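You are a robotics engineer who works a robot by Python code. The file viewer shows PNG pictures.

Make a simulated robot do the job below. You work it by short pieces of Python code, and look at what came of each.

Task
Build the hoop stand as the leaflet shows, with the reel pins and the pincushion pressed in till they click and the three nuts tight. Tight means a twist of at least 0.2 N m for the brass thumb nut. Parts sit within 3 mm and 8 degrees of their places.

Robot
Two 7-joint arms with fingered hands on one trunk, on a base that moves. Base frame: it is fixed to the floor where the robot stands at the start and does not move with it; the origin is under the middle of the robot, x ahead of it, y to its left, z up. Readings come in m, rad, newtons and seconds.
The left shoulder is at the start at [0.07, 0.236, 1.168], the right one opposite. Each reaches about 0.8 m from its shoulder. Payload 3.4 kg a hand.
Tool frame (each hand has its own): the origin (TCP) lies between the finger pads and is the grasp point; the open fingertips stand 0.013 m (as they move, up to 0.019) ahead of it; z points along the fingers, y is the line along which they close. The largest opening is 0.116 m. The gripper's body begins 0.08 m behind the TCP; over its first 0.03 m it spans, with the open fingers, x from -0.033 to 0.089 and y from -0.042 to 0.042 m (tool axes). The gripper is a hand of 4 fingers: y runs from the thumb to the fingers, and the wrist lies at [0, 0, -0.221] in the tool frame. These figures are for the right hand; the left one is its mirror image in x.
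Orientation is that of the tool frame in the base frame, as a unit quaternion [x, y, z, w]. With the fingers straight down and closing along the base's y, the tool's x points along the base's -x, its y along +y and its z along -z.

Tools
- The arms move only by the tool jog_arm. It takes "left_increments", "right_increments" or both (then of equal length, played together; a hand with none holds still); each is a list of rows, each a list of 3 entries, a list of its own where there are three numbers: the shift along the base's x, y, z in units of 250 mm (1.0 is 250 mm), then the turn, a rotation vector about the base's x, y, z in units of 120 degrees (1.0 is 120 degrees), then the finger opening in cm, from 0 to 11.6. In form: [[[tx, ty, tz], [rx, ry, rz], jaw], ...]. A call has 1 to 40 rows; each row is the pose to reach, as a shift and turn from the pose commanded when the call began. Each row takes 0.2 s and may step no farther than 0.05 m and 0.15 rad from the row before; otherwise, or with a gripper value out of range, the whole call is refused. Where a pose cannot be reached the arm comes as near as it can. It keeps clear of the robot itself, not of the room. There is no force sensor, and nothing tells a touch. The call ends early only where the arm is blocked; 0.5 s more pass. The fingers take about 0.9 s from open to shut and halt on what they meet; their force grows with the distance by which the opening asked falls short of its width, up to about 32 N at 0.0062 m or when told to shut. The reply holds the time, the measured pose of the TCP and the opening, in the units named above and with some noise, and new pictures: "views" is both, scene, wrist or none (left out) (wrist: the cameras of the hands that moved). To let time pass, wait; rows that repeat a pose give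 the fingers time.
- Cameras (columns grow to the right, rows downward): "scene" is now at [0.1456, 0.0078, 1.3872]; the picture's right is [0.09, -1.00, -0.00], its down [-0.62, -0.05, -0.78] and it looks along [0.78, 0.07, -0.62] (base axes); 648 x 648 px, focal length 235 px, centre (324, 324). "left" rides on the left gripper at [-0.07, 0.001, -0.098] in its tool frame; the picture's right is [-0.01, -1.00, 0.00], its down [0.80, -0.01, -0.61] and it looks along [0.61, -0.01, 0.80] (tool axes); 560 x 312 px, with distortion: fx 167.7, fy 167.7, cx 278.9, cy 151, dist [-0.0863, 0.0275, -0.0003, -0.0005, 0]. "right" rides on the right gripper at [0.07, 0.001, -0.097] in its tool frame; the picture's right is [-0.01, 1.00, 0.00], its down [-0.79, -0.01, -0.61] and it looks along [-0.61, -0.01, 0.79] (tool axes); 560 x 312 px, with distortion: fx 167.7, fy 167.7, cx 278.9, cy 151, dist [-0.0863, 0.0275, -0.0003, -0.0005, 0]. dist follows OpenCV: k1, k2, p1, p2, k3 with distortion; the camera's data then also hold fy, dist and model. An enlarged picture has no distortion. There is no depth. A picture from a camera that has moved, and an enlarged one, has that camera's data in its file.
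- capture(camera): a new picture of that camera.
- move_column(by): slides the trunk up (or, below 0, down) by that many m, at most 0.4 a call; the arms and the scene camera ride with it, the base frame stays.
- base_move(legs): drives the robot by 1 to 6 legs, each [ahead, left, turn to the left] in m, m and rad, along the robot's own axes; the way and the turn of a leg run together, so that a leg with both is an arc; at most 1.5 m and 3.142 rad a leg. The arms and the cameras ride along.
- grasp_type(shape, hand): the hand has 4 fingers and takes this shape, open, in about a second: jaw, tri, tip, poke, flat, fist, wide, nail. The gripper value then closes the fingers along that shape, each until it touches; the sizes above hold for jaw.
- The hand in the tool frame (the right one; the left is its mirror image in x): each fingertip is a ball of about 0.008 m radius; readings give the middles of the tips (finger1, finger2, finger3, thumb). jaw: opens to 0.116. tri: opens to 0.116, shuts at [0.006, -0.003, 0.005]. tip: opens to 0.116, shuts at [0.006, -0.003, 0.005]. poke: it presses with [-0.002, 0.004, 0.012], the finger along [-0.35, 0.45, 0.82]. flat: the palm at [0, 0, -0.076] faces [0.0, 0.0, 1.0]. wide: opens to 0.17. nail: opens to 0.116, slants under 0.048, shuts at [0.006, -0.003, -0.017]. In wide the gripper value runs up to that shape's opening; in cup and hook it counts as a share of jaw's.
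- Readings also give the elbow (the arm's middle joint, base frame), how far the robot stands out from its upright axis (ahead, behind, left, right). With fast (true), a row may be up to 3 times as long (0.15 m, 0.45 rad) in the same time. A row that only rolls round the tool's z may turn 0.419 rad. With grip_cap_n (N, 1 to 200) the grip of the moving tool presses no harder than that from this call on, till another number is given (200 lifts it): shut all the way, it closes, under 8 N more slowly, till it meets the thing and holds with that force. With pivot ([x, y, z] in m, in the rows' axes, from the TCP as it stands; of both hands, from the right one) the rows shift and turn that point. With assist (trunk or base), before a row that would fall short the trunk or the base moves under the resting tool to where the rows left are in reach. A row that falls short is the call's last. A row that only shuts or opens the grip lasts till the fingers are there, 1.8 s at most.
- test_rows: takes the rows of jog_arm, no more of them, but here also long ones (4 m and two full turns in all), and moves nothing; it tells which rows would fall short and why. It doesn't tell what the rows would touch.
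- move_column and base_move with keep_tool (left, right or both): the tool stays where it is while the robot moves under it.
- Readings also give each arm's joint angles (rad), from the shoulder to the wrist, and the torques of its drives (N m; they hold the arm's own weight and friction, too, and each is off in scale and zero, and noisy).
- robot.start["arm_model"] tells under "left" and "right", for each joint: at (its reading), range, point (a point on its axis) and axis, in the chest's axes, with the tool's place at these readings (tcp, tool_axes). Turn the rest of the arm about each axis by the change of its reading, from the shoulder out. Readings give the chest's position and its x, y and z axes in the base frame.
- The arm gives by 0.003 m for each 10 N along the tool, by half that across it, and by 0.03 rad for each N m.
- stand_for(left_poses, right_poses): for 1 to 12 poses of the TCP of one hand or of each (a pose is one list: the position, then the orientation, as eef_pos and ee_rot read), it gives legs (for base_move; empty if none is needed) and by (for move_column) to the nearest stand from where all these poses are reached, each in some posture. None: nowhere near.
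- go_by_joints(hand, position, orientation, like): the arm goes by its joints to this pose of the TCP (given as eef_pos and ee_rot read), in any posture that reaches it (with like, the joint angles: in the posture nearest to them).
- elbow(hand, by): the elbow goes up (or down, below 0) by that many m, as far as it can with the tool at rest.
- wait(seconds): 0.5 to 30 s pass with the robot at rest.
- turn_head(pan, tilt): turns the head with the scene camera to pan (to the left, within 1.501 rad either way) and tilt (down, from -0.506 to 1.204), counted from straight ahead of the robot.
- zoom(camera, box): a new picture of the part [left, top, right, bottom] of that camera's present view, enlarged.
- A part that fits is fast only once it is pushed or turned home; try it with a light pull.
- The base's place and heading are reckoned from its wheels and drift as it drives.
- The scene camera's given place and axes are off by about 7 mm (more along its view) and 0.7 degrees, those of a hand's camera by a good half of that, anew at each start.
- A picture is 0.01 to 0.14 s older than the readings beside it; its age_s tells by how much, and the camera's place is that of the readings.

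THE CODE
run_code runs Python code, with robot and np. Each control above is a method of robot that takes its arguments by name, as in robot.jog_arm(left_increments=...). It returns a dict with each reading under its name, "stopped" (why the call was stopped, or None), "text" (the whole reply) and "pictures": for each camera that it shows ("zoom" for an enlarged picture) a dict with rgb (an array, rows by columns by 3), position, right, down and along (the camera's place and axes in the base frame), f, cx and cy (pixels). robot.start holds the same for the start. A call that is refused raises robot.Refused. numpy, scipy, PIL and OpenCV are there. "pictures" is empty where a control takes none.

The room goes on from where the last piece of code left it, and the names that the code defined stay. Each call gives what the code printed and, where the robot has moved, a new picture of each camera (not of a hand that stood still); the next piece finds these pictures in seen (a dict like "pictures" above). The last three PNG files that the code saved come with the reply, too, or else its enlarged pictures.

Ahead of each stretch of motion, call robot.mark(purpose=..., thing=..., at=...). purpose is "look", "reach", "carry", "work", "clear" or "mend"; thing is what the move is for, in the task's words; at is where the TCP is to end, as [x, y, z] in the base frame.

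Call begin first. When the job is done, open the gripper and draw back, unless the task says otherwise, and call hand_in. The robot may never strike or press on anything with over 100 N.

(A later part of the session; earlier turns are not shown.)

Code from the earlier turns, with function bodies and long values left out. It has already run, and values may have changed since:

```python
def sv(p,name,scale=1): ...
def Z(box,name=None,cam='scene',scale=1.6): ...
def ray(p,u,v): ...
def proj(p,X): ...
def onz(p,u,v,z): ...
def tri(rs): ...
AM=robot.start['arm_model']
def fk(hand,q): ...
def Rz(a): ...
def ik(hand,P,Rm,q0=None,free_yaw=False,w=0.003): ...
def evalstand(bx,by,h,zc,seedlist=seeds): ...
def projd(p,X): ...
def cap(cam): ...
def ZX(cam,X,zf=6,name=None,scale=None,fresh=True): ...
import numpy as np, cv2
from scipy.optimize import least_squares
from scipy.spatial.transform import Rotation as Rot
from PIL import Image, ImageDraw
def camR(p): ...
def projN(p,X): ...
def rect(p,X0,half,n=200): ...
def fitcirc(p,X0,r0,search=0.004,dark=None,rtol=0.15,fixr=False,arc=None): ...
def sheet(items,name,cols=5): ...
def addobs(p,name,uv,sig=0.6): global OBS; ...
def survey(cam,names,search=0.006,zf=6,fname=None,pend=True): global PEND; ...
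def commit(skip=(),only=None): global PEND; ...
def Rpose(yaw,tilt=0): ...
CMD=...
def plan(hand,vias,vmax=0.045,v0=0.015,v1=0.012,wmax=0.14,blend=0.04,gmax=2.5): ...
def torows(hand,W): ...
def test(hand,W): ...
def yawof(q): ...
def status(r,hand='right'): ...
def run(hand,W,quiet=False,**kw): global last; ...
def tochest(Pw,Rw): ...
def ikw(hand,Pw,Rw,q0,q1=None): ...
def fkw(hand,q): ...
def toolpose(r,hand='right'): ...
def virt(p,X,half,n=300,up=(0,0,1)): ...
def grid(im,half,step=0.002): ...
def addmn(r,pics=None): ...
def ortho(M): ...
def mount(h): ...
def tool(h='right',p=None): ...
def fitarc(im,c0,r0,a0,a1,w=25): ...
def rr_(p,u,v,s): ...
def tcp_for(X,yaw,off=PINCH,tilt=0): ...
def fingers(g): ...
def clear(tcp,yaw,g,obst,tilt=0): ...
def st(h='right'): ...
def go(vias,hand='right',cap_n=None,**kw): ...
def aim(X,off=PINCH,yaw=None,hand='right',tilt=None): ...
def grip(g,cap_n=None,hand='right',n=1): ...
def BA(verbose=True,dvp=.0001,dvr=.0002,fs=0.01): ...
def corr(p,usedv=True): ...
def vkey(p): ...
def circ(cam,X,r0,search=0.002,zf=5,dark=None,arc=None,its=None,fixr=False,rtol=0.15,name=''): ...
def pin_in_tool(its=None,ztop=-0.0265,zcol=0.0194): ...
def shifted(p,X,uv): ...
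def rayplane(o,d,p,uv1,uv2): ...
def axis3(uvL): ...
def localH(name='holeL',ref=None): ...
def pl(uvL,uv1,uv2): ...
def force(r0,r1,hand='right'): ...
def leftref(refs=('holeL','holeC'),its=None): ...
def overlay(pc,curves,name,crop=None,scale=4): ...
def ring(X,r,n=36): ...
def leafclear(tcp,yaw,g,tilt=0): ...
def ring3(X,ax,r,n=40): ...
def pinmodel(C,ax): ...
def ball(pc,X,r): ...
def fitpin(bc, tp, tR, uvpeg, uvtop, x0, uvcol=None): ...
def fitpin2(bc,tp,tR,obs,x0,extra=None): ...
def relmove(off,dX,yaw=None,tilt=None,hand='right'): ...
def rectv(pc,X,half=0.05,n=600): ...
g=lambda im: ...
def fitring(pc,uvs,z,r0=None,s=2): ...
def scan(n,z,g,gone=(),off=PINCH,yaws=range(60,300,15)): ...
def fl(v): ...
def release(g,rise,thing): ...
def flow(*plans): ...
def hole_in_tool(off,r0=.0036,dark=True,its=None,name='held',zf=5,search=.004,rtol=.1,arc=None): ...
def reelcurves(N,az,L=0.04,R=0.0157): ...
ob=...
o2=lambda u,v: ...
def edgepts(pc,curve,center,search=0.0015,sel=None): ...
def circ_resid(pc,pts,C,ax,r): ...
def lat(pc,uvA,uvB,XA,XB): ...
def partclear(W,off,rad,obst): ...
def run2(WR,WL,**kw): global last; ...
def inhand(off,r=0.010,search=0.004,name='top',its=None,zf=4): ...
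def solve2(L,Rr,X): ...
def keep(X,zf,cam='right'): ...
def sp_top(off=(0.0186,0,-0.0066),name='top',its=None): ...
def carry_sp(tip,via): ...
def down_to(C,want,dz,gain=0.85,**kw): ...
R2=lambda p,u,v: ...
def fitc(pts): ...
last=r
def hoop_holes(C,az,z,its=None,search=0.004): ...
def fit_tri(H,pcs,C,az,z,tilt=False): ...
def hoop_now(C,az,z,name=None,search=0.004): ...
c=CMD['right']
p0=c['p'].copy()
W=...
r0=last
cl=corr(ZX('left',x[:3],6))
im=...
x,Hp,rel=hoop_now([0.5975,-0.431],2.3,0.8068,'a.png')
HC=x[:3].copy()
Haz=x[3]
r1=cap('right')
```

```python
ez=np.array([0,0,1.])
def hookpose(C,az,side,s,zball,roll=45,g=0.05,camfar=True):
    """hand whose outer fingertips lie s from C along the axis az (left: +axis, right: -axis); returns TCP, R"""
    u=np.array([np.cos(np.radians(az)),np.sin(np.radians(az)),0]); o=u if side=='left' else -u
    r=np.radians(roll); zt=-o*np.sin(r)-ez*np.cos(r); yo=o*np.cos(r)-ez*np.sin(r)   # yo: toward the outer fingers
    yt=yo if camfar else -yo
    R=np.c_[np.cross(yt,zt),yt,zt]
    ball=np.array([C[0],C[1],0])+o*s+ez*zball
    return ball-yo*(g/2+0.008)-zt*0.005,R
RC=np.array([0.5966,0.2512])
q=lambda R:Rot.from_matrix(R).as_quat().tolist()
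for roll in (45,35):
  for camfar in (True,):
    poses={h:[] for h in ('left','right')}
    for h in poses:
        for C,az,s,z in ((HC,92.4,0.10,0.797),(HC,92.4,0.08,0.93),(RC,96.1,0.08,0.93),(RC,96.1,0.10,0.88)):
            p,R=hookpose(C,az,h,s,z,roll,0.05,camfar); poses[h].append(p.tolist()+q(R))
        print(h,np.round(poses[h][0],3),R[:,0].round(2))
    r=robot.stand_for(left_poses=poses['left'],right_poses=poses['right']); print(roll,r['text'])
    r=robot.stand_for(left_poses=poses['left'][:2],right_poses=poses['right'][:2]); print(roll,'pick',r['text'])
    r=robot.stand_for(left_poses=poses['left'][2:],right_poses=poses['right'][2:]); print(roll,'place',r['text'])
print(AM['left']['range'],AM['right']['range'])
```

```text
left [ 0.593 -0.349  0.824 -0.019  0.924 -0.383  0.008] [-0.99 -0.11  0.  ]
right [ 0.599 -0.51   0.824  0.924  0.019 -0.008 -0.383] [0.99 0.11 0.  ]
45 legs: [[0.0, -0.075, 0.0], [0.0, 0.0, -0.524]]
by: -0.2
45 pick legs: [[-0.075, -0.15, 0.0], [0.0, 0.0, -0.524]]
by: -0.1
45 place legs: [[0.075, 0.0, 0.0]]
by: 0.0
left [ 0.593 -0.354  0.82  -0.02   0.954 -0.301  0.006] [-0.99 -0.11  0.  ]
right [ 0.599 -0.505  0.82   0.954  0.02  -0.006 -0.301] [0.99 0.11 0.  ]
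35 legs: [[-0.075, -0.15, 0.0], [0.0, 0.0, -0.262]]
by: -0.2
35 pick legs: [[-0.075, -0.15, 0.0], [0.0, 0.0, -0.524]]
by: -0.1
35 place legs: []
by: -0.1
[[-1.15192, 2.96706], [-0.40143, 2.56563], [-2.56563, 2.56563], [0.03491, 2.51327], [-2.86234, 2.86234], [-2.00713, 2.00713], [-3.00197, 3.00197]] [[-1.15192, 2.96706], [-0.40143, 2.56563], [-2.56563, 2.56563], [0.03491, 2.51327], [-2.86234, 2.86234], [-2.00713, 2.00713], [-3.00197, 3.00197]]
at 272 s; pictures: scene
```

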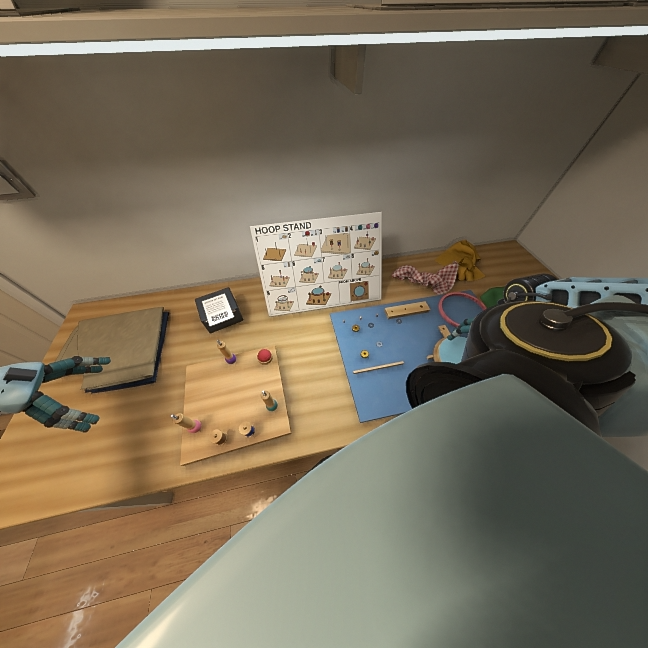

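```python
def ik_at(hand,Pw,Rw,base,cz,q0,w0=0.0005):
    Rc=Rz(base[2]); c=np.array([base[0],base[1],cz]); Pc=Rc.T@(Pw-c); Rr=Rc.T@Rw
    rg=np.array(AM[hand]['range']); q0=np.array(q0,float); mid=rg.mean(1); half=(rg[:,1]-rg[:,0])/2
    def f(q):
        p,R,_=fk(hand,q); return np.r_[p-Pc,0.3*Rot.from_matrix(R@Rr.T).as_rotvec(),w0*(q-q0),0.002*((q-mid)/half)**6]
    s=least_squares(f,np.clip(q0,rg[:,0]+.01,rg[:,1]-.01),bounds=(rg[:,0],rg[:,1])); q=s.x
    pts=[Rc@x+c for x in fk(hand,q)[2]]
    return q,np.linalg.norm(s.fun[:6]),np.minimum(q-rg[:,0],rg[:,1]-q).min(),pts
path=[(HC[:2],92.4,0.797),(HC[:2],92.4,0.93),(np.array([0.60,-0.2]),93,0.93),(np.array([0.60,0.03]),95,0.93),(RC,96.1,0.93),(RC,96.1,0.88)]
for base,cz,roll in (((0.2535,-0.06,0.0),1.068,45),((0.2535,-0.06,0.0),1.168,45),((0.2535,-0.06,0.0),1.168,38),((0.2535,-0.06,0.0),1.268,38),((0.24,-0.07,0.0),1.168,38)):
    print(base,cz,roll)
    for h in ('left','right'):
        q=np.array([1.25,0.8,-1.5,1.5,-1.5,1.3,0.0]); out=[]
        for C,az,z in path:
            p,R=hookpose(C,az,h,0.085,z,roll,0.06); q,err,mg,pts=ik_at(h,p,R,base,cz,q); out.append((round(err*1000,1),round(mg,2)))
            if C is path[0][0] or z==0.88: print('   ',h,q.round(2),'elbow',pts[3].round(2))
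        print('  ',h,out)
```

```text
(0.2535, -0.06, 0.0) 1.068 45
    left [ 1.27 -0.2  -1.58  1.41 -1.95  0.8   0.11] elbow [0.57 0.09 0.99]
    left [ 1.2   1.88 -1.29  1.88 -0.7   1.41 -1.56] elbow [0.27 0.45 1.1 ]
   left [(np.float64(0.0), np.float64(0.2)), (np.float64(0.0), np.float64(0.2)), (np.float64(0.0), np.float64(0.32)), (np.float64(0.0), np.float64(0.15)), (np.float64(0.0), np.float64(0.47)), (np.float64(0.0), np.float64(0.6))]
    right [ 1.22  1.67 -1.52  1.51 -0.75  1.51 -1.92] elbow [ 0.32 -0.57  1.07]
    right [-1.15  2.57  1.23  2.2  -1.19  0.37 -0.23] elbow [ 0.55 -0.42  1.16]
   right [(np.float64(0.0), np.float64(0.5)), (np.float64(0.0), np.float64(0.36)), (np.float64(0.0), np.float64(0.33)), (np.float64(0.0), np.float64(0.13)), (np.float64(146.7), np.float64(0.0)), (np.float64(156.6), np.float64(0.0))]
(0.2535, -0.06, 0.0) 1.168 45
    left [ 1.   -0.23 -1.62  1.23 -2.08  0.69 -0.05] elbow [0.54 0.09 1.03]
    left [ 1.14  1.79 -1.53  1.82 -0.73  1.2  -1.76] elbow [0.29 0.45 1.18]
   left [(np.float64(0.0), np.float64(0.17)), (np.float64(0.0), np.float64(0.2)), (np.float64(0.0), np.float64(0.32)), (np.float64(0.0), np.float64(0.16)), (np.float64(0.0), np.float64(0.64)), (np.float64(0.0), np.float64(0.69))]
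    right [ 0.94  1.51 -1.51  1.34 -0.68  1.34 -2.14] elbow [ 0.36 -0.57  1.14]
    right [ 1.23  0.   -1.56  1.53 -1.76  0.79 -0.22] elbow [ 0.58 -0.27  1.08]
   right [(np.float64(0.0), np.float64(0.67)), (np.float64(0.0), np.float64(0.46)), (np.float64(0.0), np.float64(0.34)), (np.float64(0.0), np.float64(0.35)), (np.float64(0.0), np.float64(0.4)), (np.float64(0.0), np.float64(0.4))]
(0.2535, -0.06, 0.0) 1.168 38
    left [ 1.03 -0.32 -1.6   1.13 -2.05  0.82 -0.07] elbow [0.54 0.06 1.04]
    left [ 1.19  1.8  -1.52  1.91 -0.89  1.17 -1.61] elbow [0.29 0.45 1.18]
   left [(np.float64(0.0), np.float64(0.08)), (np.float64(0.0), np.float64(0.11)), (np.float64(0.0), np.float64(0.37)), (np.float64(0.0), np.float64(0.13)), (np.float64(0.0), np.float64(0.56)), (np.float64(0.0), np.float64(0.6))]
    right [ 1.02  1.56 -1.56  1.48 -0.82  1.24 -2.02] elbow [ 0.35 -0.57  1.15]
    right [ 1.29 -0.08 -1.58  1.45 -1.74  0.9  -0.18] elbow [ 0.58 -0.24  1.09]
   right [(np.float64(0.0), np.float64(0.77)), (np.float64(0.0), np.float64(0.51)), (np.float64(0.0), np.float64(0.29)), (np.float64(0.0), np.float64(0.37)), (np.float64(0.0), np.float64(0.32)), (np.float64(0.0), np.float64(0.32))]
(0.2535, -0.06, 0.0) 1.268 38
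    left [ 0.78 -0.4  -1.57  0.8  -2.11  0.66 -0.35] elbow [0.49 0.04 1.1 ]
    left [ 0.91  1.63 -1.54  1.75 -0.83  0.95 -1.83] elbow [0.33 0.45 1.26]
   left [(np.float64(5.4), np.float64(0.0)), (np.float64(0.0), np.float64(0.09)), (np.float64(0.0), np.float64(0.48)), (np.float64(0.0), np.float64(0.25)), (np.float64(0.0), np.float64(0.67)), (np.float64(0.0), np.float64(0.76))]
    right [ 0.59  1.32 -1.28  1.19 -0.81  1.15 -2.19] elbow [ 0.38 -0.55  1.19]
    right [ 1.02 -0.12 -1.59  1.28 -1.89  0.83 -0.34] elbow [ 0.55 -0.24  1.13]
   right [(np.float64(0.0), np.float64(0.81)), (np.float64(0.0), np.float64(0.72)), (np.float64(0.0), np.float64(0.4)), (np.float64(0.0), np.float64(0.47)), (np.float64(0.0), np.float64(0.31)), (np.float64(0.0), np.float64(0.28))]
(0.24, -0.07, 0.0) 1.168 38
    left [ 1.05 -0.29 -1.6   1.13 -2.01  0.81 -0.1 ] elbow [0.53 0.06 1.04]
    left [ 1.17  1.76 -1.5   1.84 -0.88  1.2  -1.63] elbow [0.29 0.44 1.18]
   left [(np.float64(0.0), np.float64(0.11)), (np.float64(0.0), np.float64(0.14)), (np.float64(0.0), np.float64(0.39)), (np.float64(0.0), np.float64(0.19)), (np.float64(0.0), np.float64(0.64)), (np.float64(0.0), np.float64(0.68))]
    right [ 1.    1.53 -1.52  1.47 -0.83  1.23 -1.98] elbow [ 0.34 -0.58  1.15]
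    right [ 1.3  -0.13 -1.57  1.35 -1.69  0.9  -0.24] elbow [ 0.56 -0.24  1.1 ]
   right [(np.float64(0.0), np.float64(0.77)), (np.float64(0.0), np.float64(0.51)), (np.float64(0.0), np.float64(0.33)), (np.float64(0.0), np.float64(0.44)), (np.float64(0.0), np.float64(0.28)), (np.float64(0.0), np.float64(0.27))]
at 272 s; pictures: none, as the robot has not moved
```

```python
def leg_to(tgt):
    b=np.array(last['robot x, y, heading']); th=tgt[2]-b[2]; d=Rz(-b[2])[:2,:2]@(np.array(tgt[:2])-b[:2])
    V=np.eye(2) if abs(th)<1e-6 else np.array([[np.sin(th),-(1-np.cos(th))],[1-np.cos(th),np.sin(th)]])/th
    a=np.linalg.solve(V,d); return [float(a[0]),float(a[1]),float(th)]
lg=leg_to((0.24,-0.065,0.0)); print(lg)
robot.mark(purpose="reach",thing="hoop",at=[0.599,-0.51,0.824])
r=robot.base_move(legs=[lg],keep_tool='both'); last=r; print(r['stopped'],r['robot x, y, heading'],r['left_eef_pos'],r['right_eef_pos'],r['time_s'])
if not r['stopped']:
    r=robot.move_column(by=-0.10,keep_tool='both'); last=r; print(r['text'])
```

```text
[0.00041292199514751996, -0.09213283110349235, -0.522]
None [0.2396, -0.0646, -0.002] [0.5874, 0.4899, 0.9719] [0.5982, -0.4298, 0.8795] 276.6
time_s: 278.6
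left_eef_pos: [0.5866, 0.4899, 0.972]
left_ee_rot: [0.732, -0.611, 0.231, 0.193]
left_gripper_width: 0.1157
left_shape: jaw
left_fingertips: [[-0.0187, 0.0661, 0.005], [0.0192, 0.0663, 0.005], [0.0185, -0.0662, 0.0051], [-0.0194, -0.0664, 0.0052]]
left_joint angles: [0.965, 1.689, -1.114, 1.185, -0.874, 1.658, -0.321]
left_joint torques: [4.02, 8.31, 5.92, -0.61, 0.5, 0.28, -0.09]
left_elbow: [0.3094, 0.4449, 1.1835]
right_eef_pos: [0.5977, -0.4299, 0.8809]
right_ee_rot: [0.876, -0.481, 0.0, 0.0]
right_gripper_width: 0.1101
right_shape: wide
right_fingertips: [[0.019, 0.0633, 0.0051], [-0.0192, 0.0632, 0.0051], [-0.0199, -0.0635, 0.0053], [0.019, -0.0624, 0.0057]]
right_joint angles: [1.381, 1.576, -1.607, 2.164, -1.698, 1.381, 0.033]
right_joint torques: [5.96, 1.3, 5.96, 0.44, 0.03, 0.05, 0.03]
right_elbow: [0.3334, -0.5742, 1.1634]
trunk travel left (down, up): [-0.674, 0.266]
robot x, y, heading: [0.2396, -0.0645, -0.002]
stands out: [0.434, 0.263, 0.74, 0.573]
chest position: [0.2403, -0.0647, 1.1693]
chest axes: [[1.0, -0.0013, -0.0015], [0.0013, 1.0, -0.0006], [0.0015, 0.0006, 1.0]]
head pan, tilt: [-0.681, 0.948]
at 279 s; pictures: scene
```

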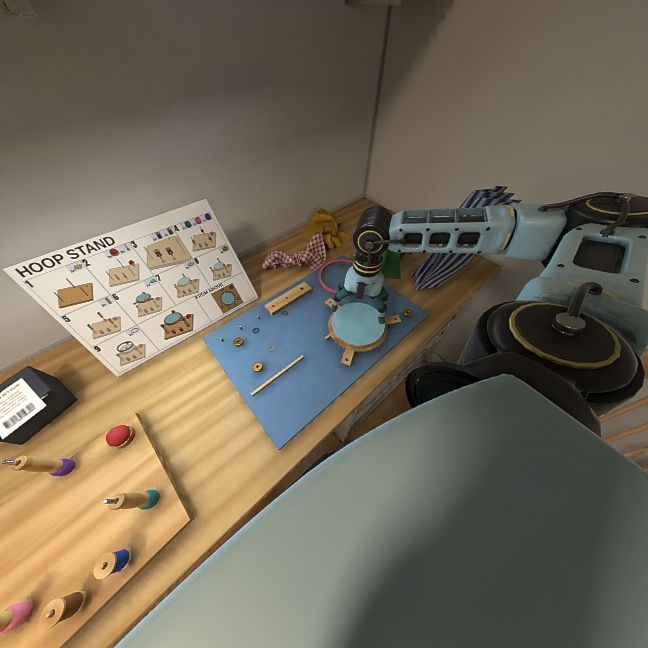

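```python
x,Hp,rel=hoop_now(HC,Haz,0.8068,None,0.008)
HC=x[:3].copy(); Haz=x[3]
s0=cap('scene'); s0['cam']='scene'
sc=corr(ZX('scene',HC,4,'a.png'))
sc2=corr(ZX('scene',[0.58,-0.85,0.85],3,'b.png'))
cl=corr(ZX('left',[0.6,0.25,0.9],2.6,'c.png'))
```

```text
h0 [ 0.7085 -0.4289  0.8068] r 3.96 [0.03 1.  ]
h1 [ 0.5321 -0.3354  0.8068] r 3.96 [0.05 1.  ]
h2 [ 0.5394 -0.535   0.8068] r 3.92 [0.03 1.  ]
t 278.6 hoop [ 0.5935 -0.4332  0.8072  2.1216] tilt deg [-0.05  0.16] in tool [ 0.88  4.4  74.16] rel az -60.3
at 279 s; pictures: a.png, b.png, c.png
```

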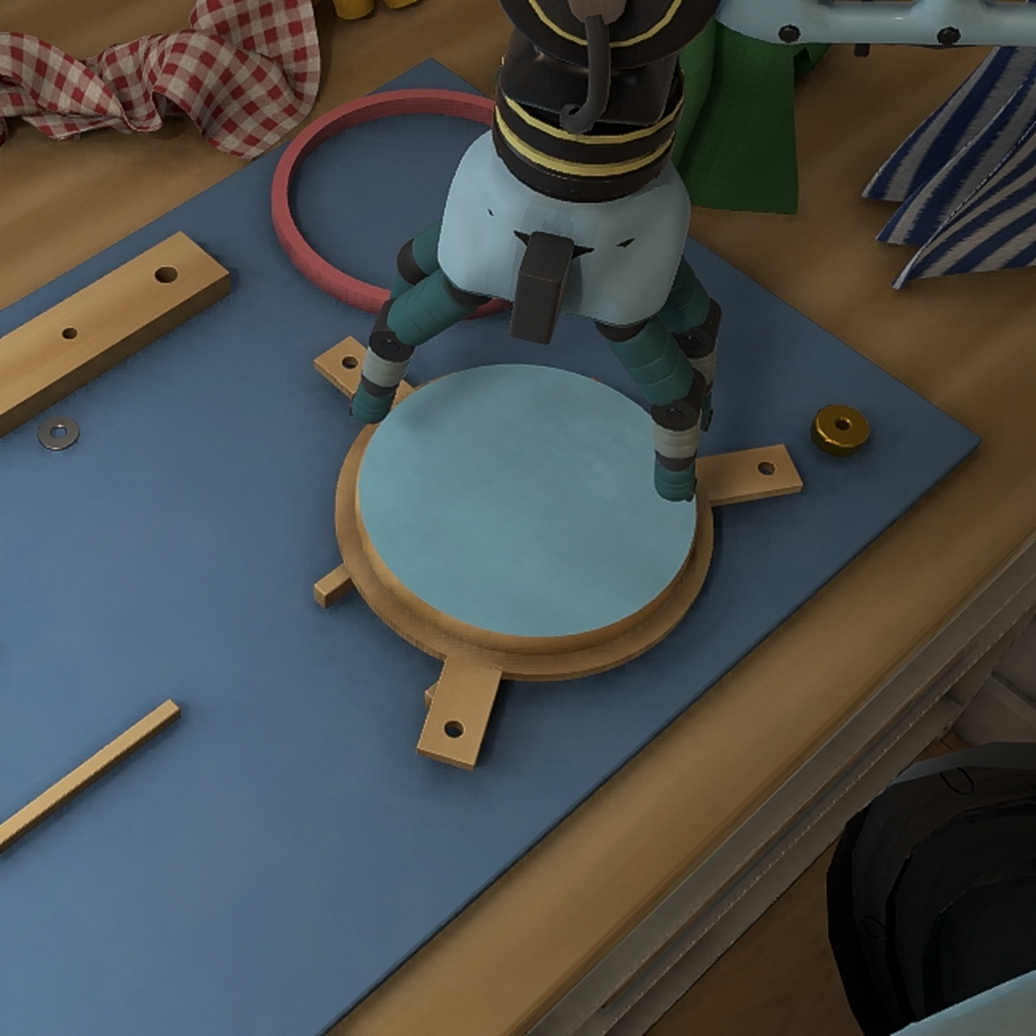

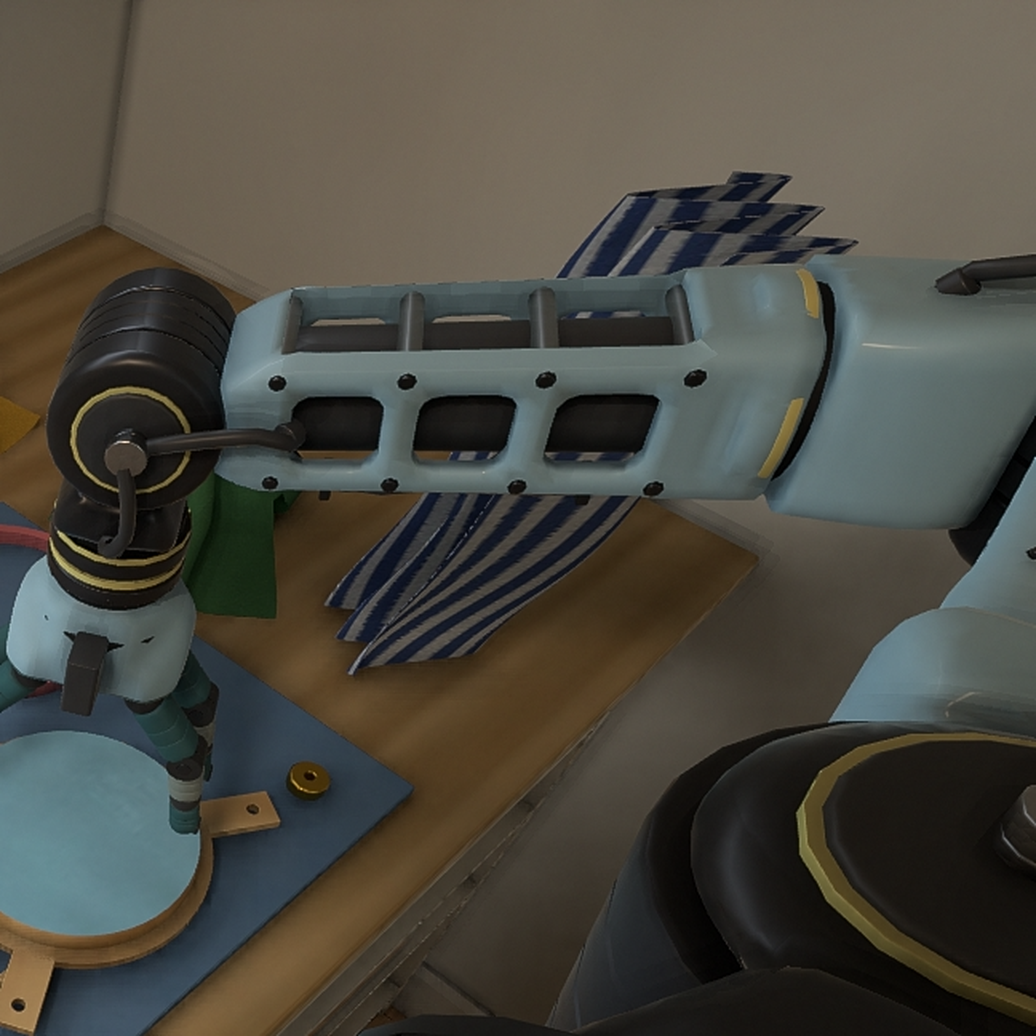

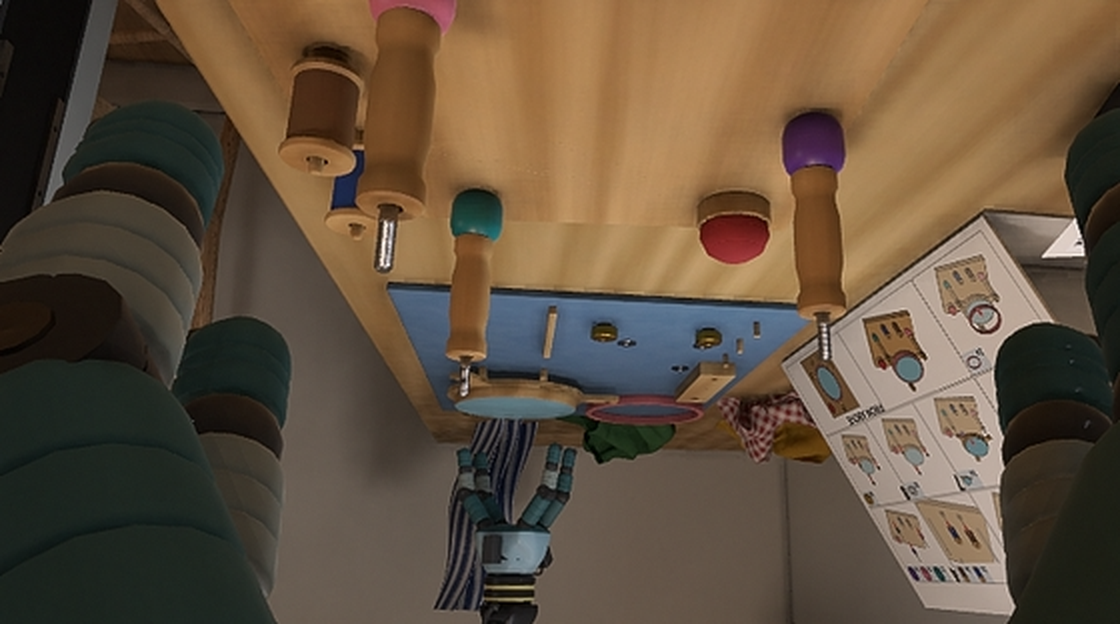

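```python
S16=lambda p,u,v: ray(p,u/1.6,v/1.6)
for uv in ((857,243),(823,208),(791,178)): print(uv,tri([S16(sc2,*uv),R2(cl,434,608)]))
for uv in ((350,672),(327,603),(474,653)): print(uv,onz(sc2,uv[0]/1.6,uv[1]/1.6,0.783))
for uv in ((655,228),(630,195),(735,172)): print(uv,onz(sc2,uv[0]/1.6,uv[1]/1.6,1.05))
for n,uv in (('A',(453,729)),('B',(350,362)),('C',(766,468))): print(n,onz(sc,uv[0]/1.6,uv[1]/1.6,0.807))
print('nutC',onz(sc,842/1.6,424/1.6,0.805),'stick',onz(sc,314/1.6,586/1.6,0.7995),onz(sc,324/1.6,594/1.6,0.7995),onz(sc,425/1.6,692/1.6,0.7995))
r1=cap('right'); r1['cam']='right'
z=corr(ZX('right',HC+[0.04,-0.1,-0.008],4,'a.png')); z2=corr(ZX('right',HC+[-0.04,-0.1,-0.008],4,'b.png'))
```

```text
(857, 243) (array([ 0.4941, -0.8354,  1.0679]), [0.0009222859181061678, 0.0009222859181064051])
(823, 208) (array([ 0.5045, -0.8248,  1.0739]), [0.012695553485253575, 0.012695553485253485])
(791, 178) (array([ 0.5131, -0.8092,  1.08  ]), [0.022940412664060453, 0.02294041266406063])
(350, 672) [ 0.5855 -0.695   0.783 ]
(327, 603) [ 0.6397 -0.7375  0.783 ]
(474, 653) [ 0.542  -0.7769  0.783 ]
(655, 228) [ 0.58   -0.8141  1.05  ]
(630, 195) [ 0.6083 -0.8373  1.05  ]
(735, 172) [ 0.5849 -0.9078  1.05  ]
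A [ 0.5336 -0.3342  0.807 ]
B [ 0.7094 -0.4276  0.807 ]
C [ 0.5411 -0.5331  0.807 ]
nutC [ 0.5364 -0.5817  0.805 ] stick [ 0.6257 -0.3369  0.7995] [ 0.6198 -0.3377  0.7995] [ 0.5561 -0.3397  0.7995]
at 279 s; pictures: a.png, b.png
```

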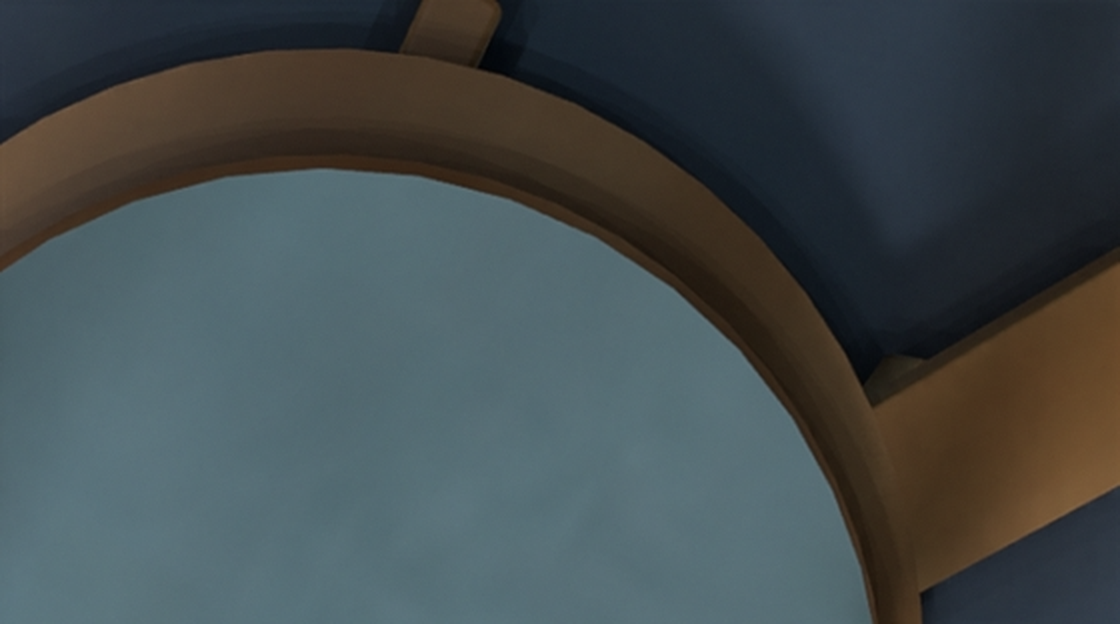

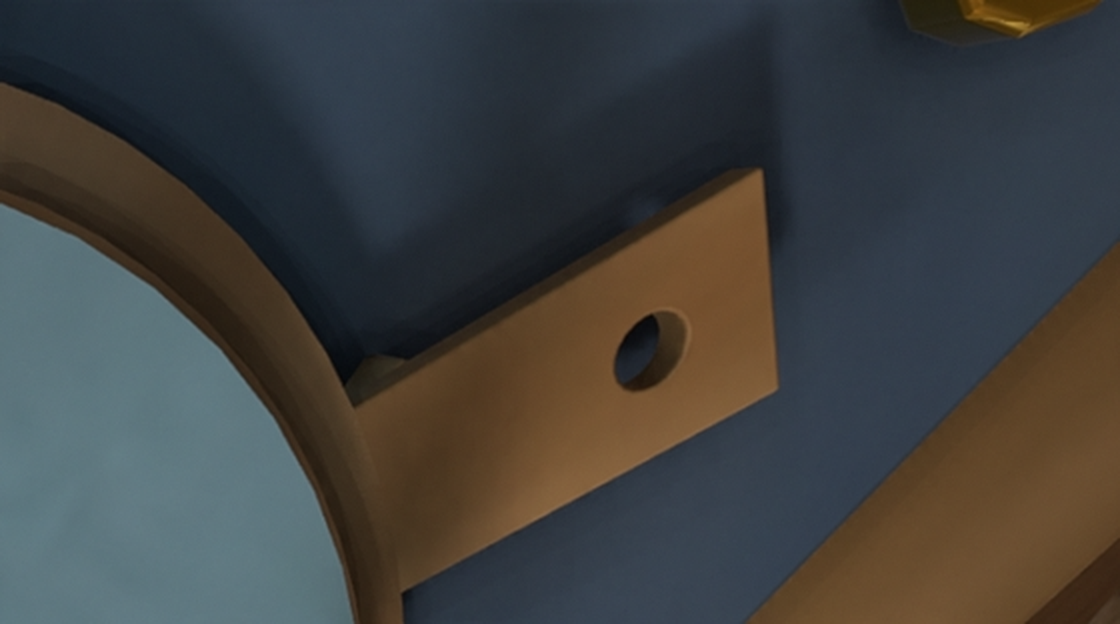

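```python
uH=np.array([np.cos(np.radians(Haz+90)),np.sin(np.radians(Haz+90)),0]); xH=np.array([uH[1],-uH[0],0])
loc=lambda X:(np.array([(X-HC)@xH,(X-HC)@uH,X[2]-HC[2]])*1000).round(1)
for uv in ((400,50),(420,3),(478,66),(500,10)): print('stick1',loc(onz(z,uv[0]/2,uv[1]/2,0.7998)))
for uv in ((346,382),(366,355),(404,358)): print('stick2',loc(onz(z2,uv[0]/2,uv[1]/2,0.7998)))
for uv in ((763,169),(778,388),(354,404),(403,590)): print('armC',loc(onz(z2,uv[0]/2,uv[1]/2,0.8072)))
from scipy.spatial.transform import Slerp
GP={h:dict(p=np.array(last[h+'_eef_pos']),R=Rpose(CMD[h]['yaw'],CMD[h]['tilt']),g=CMD[h]['g']) for h in CMD}
for h in GP:
    tp,tR=tool(h); print(h,CMD[h]['p'],GP[h]['p'],tp,Rot.from_matrix(tR@GP[h]['R'].T).as_rotvec().round(4))
    GP[h]['p']=(CMD[h]['p']+tp)/2
def gpath(hand,vias,n=None,vmax=0.04,v0=0.012,v1=0.008,wmax=0.13,gmax=2.0):
    """vias: dicts p,R,g,blend. Returns list of (p,R,g)"""
    c=GP[hand]; Ps=[c['p']];Rs=[c['R']];Gs=[c['g']]
    for v in vias: Ps.append(np.array(v.get('p',Ps[-1]))+np.array(v.get('d',[0,0,0]))); Rs.append(v.get('R',Rs[-1])); Gs.append(v.get('g',Gs[-1]))
    S=np.c_[Ps,np.arange(len(Ps)),Gs]; pts=[S[0]]
    for i in range(1,len(S)):
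        if i<len(S)-1:
            bl=vias[i-1].get('blend',0.04); l0=np.linalg.norm(S[i,:3]-S[i-1,:3]);l1=np.linalg.norm(S[i+1,:3]-S[i,:3])
            A=S[i]+(S[i-1]-S[i])*min(.5,bl/max(l0,1e-9));B=S[i]+(S[i+1]-S[i])*min(.5,bl/max(l1,1e-9))
            s_=pts[-1]; pts+=[s_+(A-s_)*t for t in np.linspace(0,1,80)[1:]]+[(1-t)**2*A+2*t*(1-t)*S[i]+t*t*B for t in np.linspace(0,1,40)[1:]]
        else: s_=pts[-1]; pts+=[s_+(S[i]-s_)*t for t in np.linspace(0,1,80)[1:]]
    pts=np.array(pts); sl=Slerp(np.arange(len(Rs)),Rot.from_matrix(np.array(Rs))); RR=sl(np.clip(pts[:,3],0,len(Rs)-1))
    d=np.diff(pts,axis=0); ds=np.linalg.norm(d[:,:3],axis=1); s=np.cumsum(ds)-ds/2; L=ds.sum(); da=(RR[1:]*RR[:-1].inv()).magnitude()
    v=np.minimum(vmax,np.minimum(np.sqrt(v0**2+0.02*s),np.sqrt(v1**2+0.015*(L-s))))
    cc=np.r_[0,np.cumsum(np.maximum(np.maximum(ds/v,da/wmax),np.abs(d[:,4])/gmax)+1e-9)]; m=max(1,int(np.ceil(cc[-1]-1e-6)))
    if n: m=max(m,n)
    O=np.array([[np.interp(t,cc,pts[:,k]) for k in range(5)] for t in np.linspace(0,cc[-1],m+1)[1:]])
    return [(o[:3],sl(np.clip(o[3],0,len(Rs)-1)).as_matrix(),o[4]) for o in O]
def grows(h,Wg):
    c=GP[h]; return [[((p-c['p'])/0.25).tolist(),(Rot.from_matrix(R@c['R'].T).as_rotvec()/np.radians(120)).tolist(),float(g)] for p,R,g in Wg]
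def gkw(D):
    n=max(len(w) for w in D.values()); return {h+'_increments':grows(h,list(w)+[w[-1]]*(n-len(w))) for h,w in D.items()}
def gtest(**D): print(robot.test_rows(**gkw(D))['text'])
def grun(cap_n=None,**D):
    global last
    r=robot.jog_arm(**gkw(D),**({} if cap_n is None else {'grip_cap_n':cap_n})); last=r
    for h,w in D.items(): GP[h]=dict(p=w[-1][0].copy(),R=w[-1][1].copy(),g=float(w[-1][2]))
    if r['stopped']: print('STOPPED',r['text']); raise RuntimeError('stopped')
    for h in D:
        tp,tR=tool(h); print(f"t={r['time_s']} {h} cmd={GP[h]['p'].round(4)} err mm={((tp-GP[h]['p'])*1000).round(1)} mrad={(Rot.from_matrix(tR@GP[h]['R'].T).as_rotvec()*1000).round(0)} w={r[h+'_gripper_width']} q={r[h+'_joint angles']} elbow={r[h+'_elbow']} tq={r[h+'_joint torques']}")
ROLL=42; GH=0.054
pL,RL=hookpose(HC,Haz+90,'left',0.100,0.835,ROLL,GH); pR,RR_=hookpose(HC,Haz+90,'right',0.100,0.835,ROLL,GH)
WLg=gpath('left',[dict(p=[0.59,0.40,1.02],R=Slerp([0,1],Rot.from_matrix([GP['left']['R'],RL]))(0.35).as_matrix(),g=9,blend=0.04),dict(p=[0.60,0.10,1.02],R=RL,g=5.4,blend=0.06),dict(p=pL+[0,0.04,0.07],blend=0.05),dict(p=pL)])
WRg=gpath('right',[dict(p=pR+[0,0.02,0.04],R=Slerp([0,1],Rot.from_matrix([GP['right']['R'],RR_]))(0.8).as_matrix(),g=6,blend=0.03),dict(p=pR,R=RR_,g=5.4)],n=len(WLg)-4)
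print(len(WLg),len(WRg)); gtest(left=WLg,right=WRg)
def gclear(p,R,g,obst):
    F=fingers(g); Wd=p+F[:,:3]@R.T
    body=np.array([[0,0,-z] for z in np.linspace(0.1,0.221,6)]); Wd=np.vstack([Wd,p+body@R.T]); rad=np.r_[F[:,3],[0.055]*6]
    return round(min((np.hypot(np.clip(np.hypot(Wd[:,0]-x,Wd[:,1]-y)-r,0,None),np.clip(Wd[:,2]-top,0,None))-rad).min() for x,y,r,top in obst.values())*1000)
print([gclear(p,R,g/100,ob) for p,R,g in WLg])
```

```text
stick1 [ 34.8 -77.7  -7.4]
stick1 [ 34.9 -81.9  -7.4]
stick1 [ 26.7 -80.9  -7.4]
stick1 [ 27.2 -85.7  -7.4]
stick2 [-31.5 -80.6  -7.4]
stick2 [-31.6 -83.9  -7.4]
stick2 [-35.9 -86.   -7.4]
armC [ -54.  -116.7    0. ]
armC [ -74.1 -104.9    0. ]
armC [-31.2 -78.5   0. ]
armC [-52.  -66.6   0. ]
left [0.59 0.49 0.97] [0.5866 0.4899 0.972 ] [0.5889 0.4886 0.9712] [-0.0009  0.0021  0.0044]
right [ 0.5959 -0.4315  0.8791] [ 0.5977 -0.4299  0.8809] [ 0.5969 -0.4302  0.8814] [0.0011 0.0023 0.0003]
28 24
every row is in reach
left fingertips at the last pose, as now bent (base frame): [[0.606, -0.31, 0.814], [0.568, -0.312, 0.814], [0.572, -0.409, 0.903], [0.61, -0.408, 0.903]]
right fingertips at the last pose, as now bent (base frame): [[0.617, -0.554, 0.816], [0.579, -0.555, 0.816], [0.576, -0.462, 0.9], [0.614, -0.461, 0.899]]
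[111, 104, 98, 92, 85, 76, 67, 73, 90, 107, 86, 71, 66, 75, 85, 101, 126, 154, 177, 199, 222, 244, 269, 292, 305, 309, 312, 315]
at 279 s; pictures: scene
```

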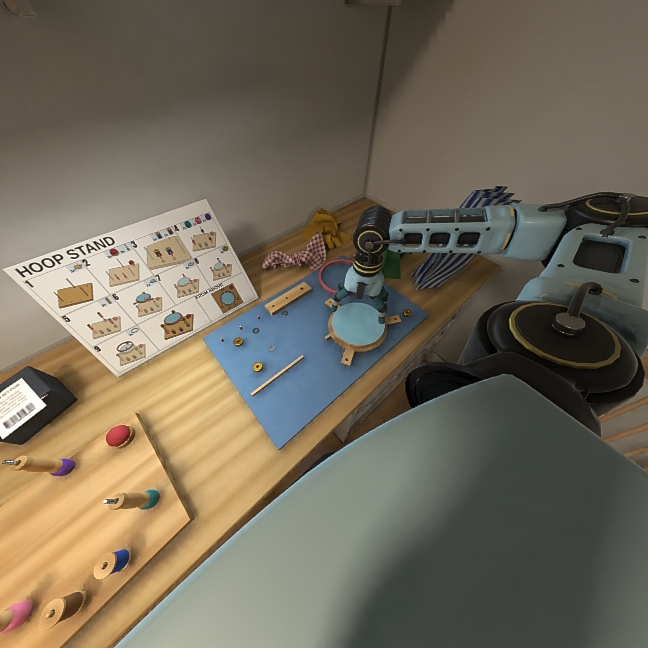

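```python
robot.mark(purpose="reach",thing="hoop",at=[0.597,-0.51,0.824])
grun(left=WLg,right=WRg)
print(last['left_fingertips'],last['right_fingertips'])
sv(cap('left'),'a.png',2); sv(cap('right'),'b.png',2); sc=corr(ZX('scene',HC,4,'c.png'))
```

```text
t=285.5 left cmd=[ 0.5906 -0.3559  0.8621] err mm=[-0.2 -0.4  0.3] mrad=[ 2.  5. -1.] w=0.0541 q=[1.117, -0.173, -1.581, 1.353, -2.021, 0.808, 0.002] elbow=[0.5457, 0.0948, 1.0502] tq=[10.32, -2.2, 5.98, 2.3, 0.03, -0.45, -0.14]
t=285.5 right cmd=[ 0.5964 -0.5105  0.8621] err mm=[ 1.5 -0.9 -0.4] mrad=[ 1. -2.  1.] w=0.0541 q=[1.431, 1.564, -1.876, 1.386, -0.764, 1.396, -2.039] elbow=[0.3364, -0.5746, 1.1557] tq=[5.36, 1.47, 5.68, -0.53, 0.48, 0.22, -0.01]
[[-0.019, 0.0349, 0.0049], [0.0191, 0.0348, 0.0053], [0.0192, -0.0347, 0.0053], [-0.0191, -0.0351, 0.0047]] [[0.0191, 0.0354, 0.0048], [-0.0191, 0.0354, 0.0042], [-0.019, -0.0349, 0.0055], [0.0178, -0.0348, 0.0053]]
at 286 s; pictures: scene, right, left, a.png, b.png, c.png
```

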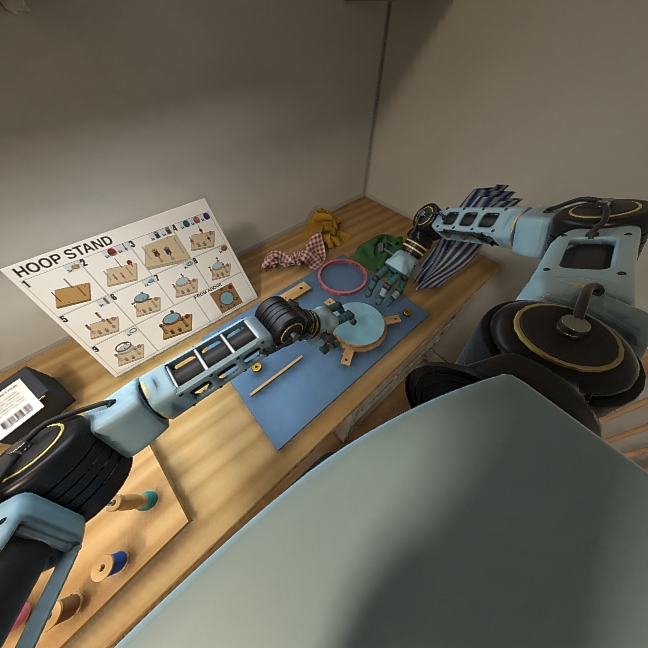

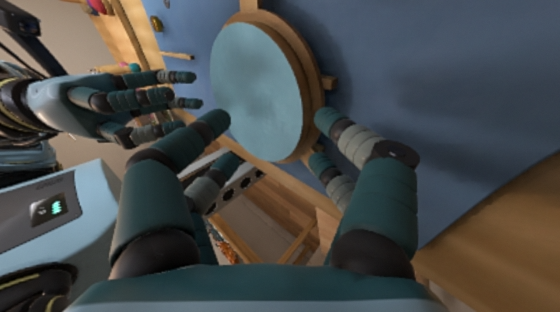

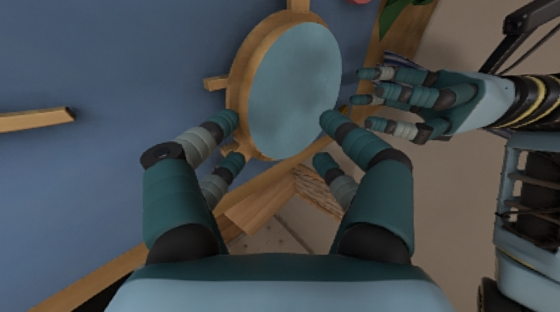

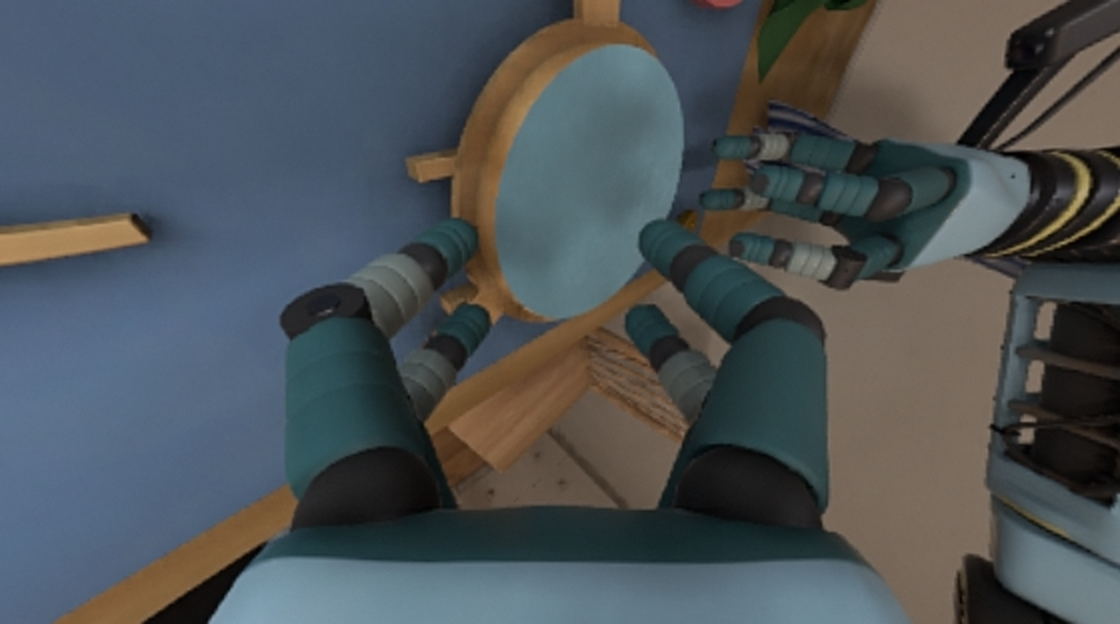

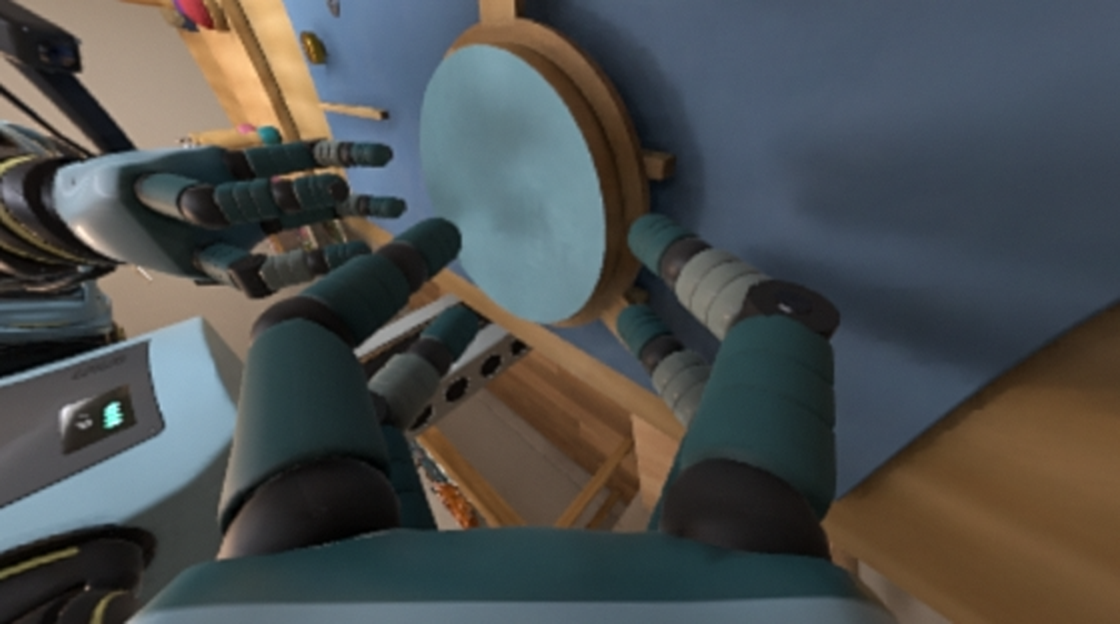

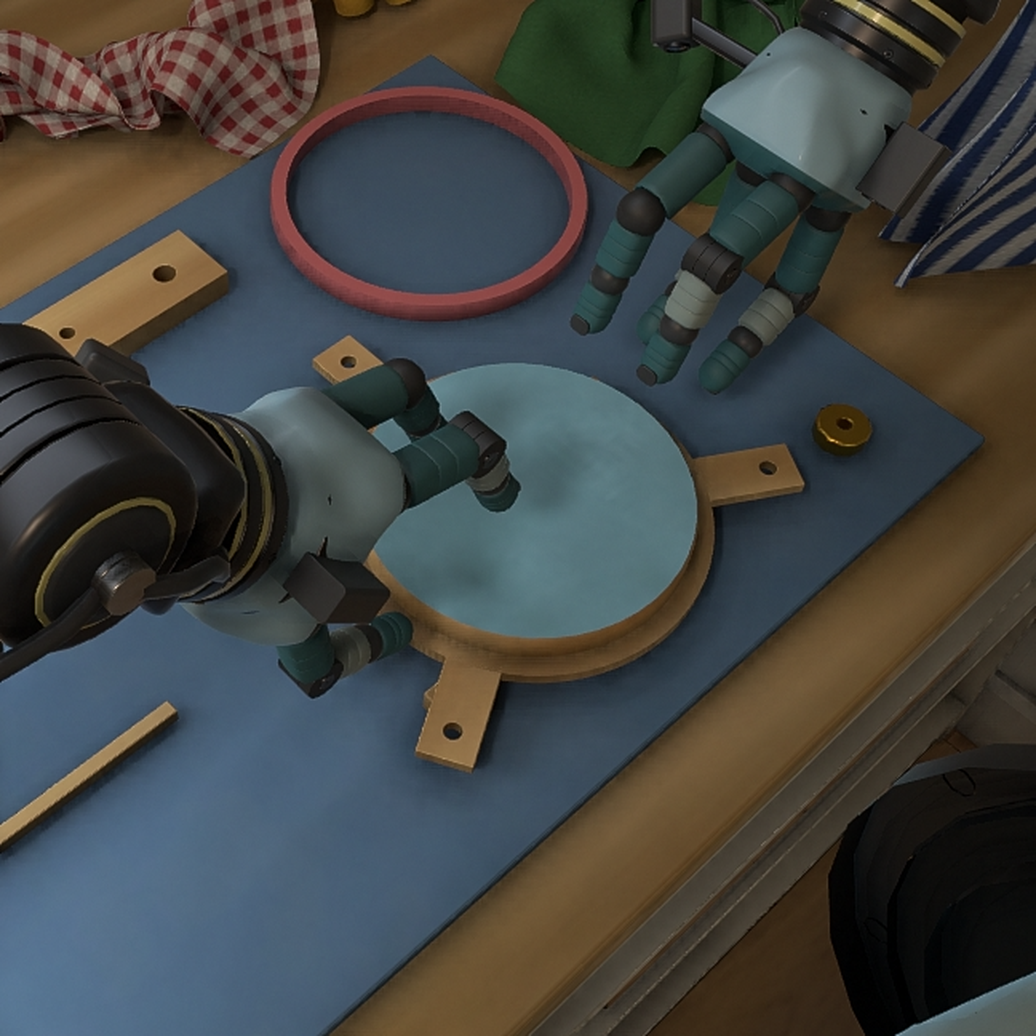

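```python
HR,HH,FR=0.0742,0.0135,0.084
def hoopX(x):
    R=Rot.from_rotvec([x[4],x[5],0]).as_matrix()@Rz(np.radians(x[3])); return lambda L:x[:3]+np.asarray(L)@R.T
def circL(r,z,n=120,c=(0,0)):
    t=np.linspace(0,2*np.pi,n,endpoint=False); return np.c_[c[0]+r*np.cos(t),c[1]+r*np.sin(t),np.full(n,z)],np.c_[-np.sin(t),np.cos(t),np.zeros(n)]
def occl(pc,X,hands=('left','right')):
    o=pc['position']; D=X-o; L=np.linalg.norm(D,axis=1); D=D/L[:,None]; m=np.zeros(len(X),bool)
    for h in hands:
        tp,tR=TOOLS[h]; tips=np.array(last[h+'_fingertips']); F=[]
        for t in tips:
            sy=np.sign(t[1]); y=abs(t[1]); al=np.radians(np.interp(y,[8,17,29,41,53,66.5,78.6,93],[-37,-30,-20,-10,0,11,22,35])/1) if False else np.radians(np.interp(y*1000,[8,17,29,41,53,66.5,78.6,93],[-37,-30,-20,-10,0,11,22,35]))
            k=t+np.array([0,-sy*0.05*np.sin(al),-0.05*np.cos(al)]); b=np.array([t[0],sy*0.028,-0.085])
            F+=[np.r_[t+(k-t)*s,0.0095+0.003*s] for s in np.linspace(0,1,10)]+[np.r_[k+(b-k)*s,0.0135] for s in np.linspace(0,1,8)]
        F+=[np.r_[0,y,-z,0.036] for y in (-0.015,0.015) for z in (0.11,0.14)]+[np.r_[0,0,-z,0.055] for z in (0.18,0.22)]
        F=np.array(F); C=tp+F[:,:3]@tR.T-o
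        for c,r in zip(C,F[:,3]):
            if np.linalg.norm(c)<r*1.2: continue
            t=D@c; m|=(t>0)&(t<L)&(np.linalg.norm(c-D*t[:,None],axis=1)<r)
    return m
def edge_obs(pc,X,T,spx,minc=3.0):
    img=cv2.GaussianBlur(np.asarray(pc['rgb']).astype(np.float32),(0,0),0.8); H_,W_=img.shape[:2]
    uv=projN(pc,X); t=projN(pc,X+T*1e-4)-uv; n=np.c_[t[:,1],-t[:,0]]; n/=np.linalg.norm(n,axis=1)[:,None]+1e-12
    ok=(~occl(pc,X))&(uv[:,0]>spx+2)&(uv[:,0]<W_-spx-2)&(uv[:,1]>spx+2)&(uv[:,1]<H_-spx-2)&((X-pc['position'])@pc['along']>0)
    s=np.arange(-spx,spx+.01,0.25); Q=uv[:,None]+s[None,:,None]*n[:,None]-0.5
    v=cv2.remap(img,Q[...,0].astype(np.float32),Q[...,1].astype(np.float32),cv2.INTER_LINEAR)
    g=np.linalg.norm(np.gradient(v,axis=1),axis=2)*4; g=cv2.GaussianBlur(g,(7,1),1.5); k=g.argmax(1); gm=g.max(1)
    ok&=(k>1)&(k<len(s)-2)&(gm>minc)
    return ok,uv+s[k][:,None]*n,n
def fit_edges(pcs,L,T,x0,free,spx=(10,5,3),name=None):
    x=np.array(x0,float); free=list(free)
    for sp in spx:
        f_=hoopX(x); X=f_(L); TT=f_(L+T)-X; obs=[(pc,)+edge_obs(pc,X,TT,sp) for pc in pcs]
        def f(v):
            y=x.copy(); y[free]=v; X=hoopX(y)(L)
            return np.concatenate([((projN(pc,X[ok])-q[ok])*n[ok]).sum(1) for pc,ok,q,n in obs if ok.any()])
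        s=least_squares(f,x[free],loss='soft_l1' if sp>5 else 'cauchy',f_scale=0.7,x_scale=np.array([.001,.001,.001,.5,.01,.01])[free]); x[free]=s.x
    if name:
        ims=[]
        for pc,ok,q,n in obs:
            im=Image.fromarray(np.asarray(pc['rgb']).astype(np.uint8)).point(lambda v:int(255*(v/255)**0.75)); sc_=1120/im.width if len(obs)==1 else 700/im.width
            im=im.resize((int(im.width*sc_),int(im.height*sc_)),Image.BICUBIC); D=ImageDraw.Draw(im)
            for (u,v),o_ in zip(projN(pc,hoopX(x)(L))*sc_,ok): D.ellipse([u-1,v-1,u+1,v+1],fill=(0,255,0) if o_ else (255,0,0))
            ims.append(im)
        Wd=sum(i.width for i in ims[:2]); Hd=max(i.height for i in ims)*((len(ims)+1)//2); S=Image.new('RGB',(Wd,Hd))
        for i,im in enumerate(ims): S.paste(im,((i%2)*ims[0].width,(i//2)*max(j.height for j in ims)))
        S.save(name)
    return x,len(s.fun),float(np.median(np.abs(s.fun)))
TOOLS={h:tool(h) for h in ('left','right')}
Lc,Tc=circL(HR,HH,180)
x0=np.r_[HC,Haz,0,0]; XH={}
for h,nm in (('left','a.png'),('right','b.png')):
    pc=corr(ZX(h,HC+[0.01,0,0.01],1.7))
    XH[h],n,r_=fit_edges([pc],Lc,Tc,x0,[0,1,2],name=nm); print(h,XH[h].round(4),n,r_)
    xx,n,r_=fit_edges([pc],Lc,Tc,XH[h],[0,1,2,4,5],spx=(3,)); print('   free tilt',xx.round(4),n,r_)
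```

```text
left [ 0.5939 -0.4306  0.804   2.1216  0.      0.    ] 162 0.01949889261172793
   free tilt [ 0.5939 -0.4306  0.804   2.1216 -0.0011 -0.0019] 162 0.12375440124150411
right [ 0.5947 -0.4323  0.8061  2.1216  0.      0.    ] 162 0.019492721754351905
   free tilt [ 0.5947 -0.4325  0.8062  2.1216 -0.0018 -0.002 ] 164 0.11850280321293033
at 286 s; pictures: a.png, b.png
```

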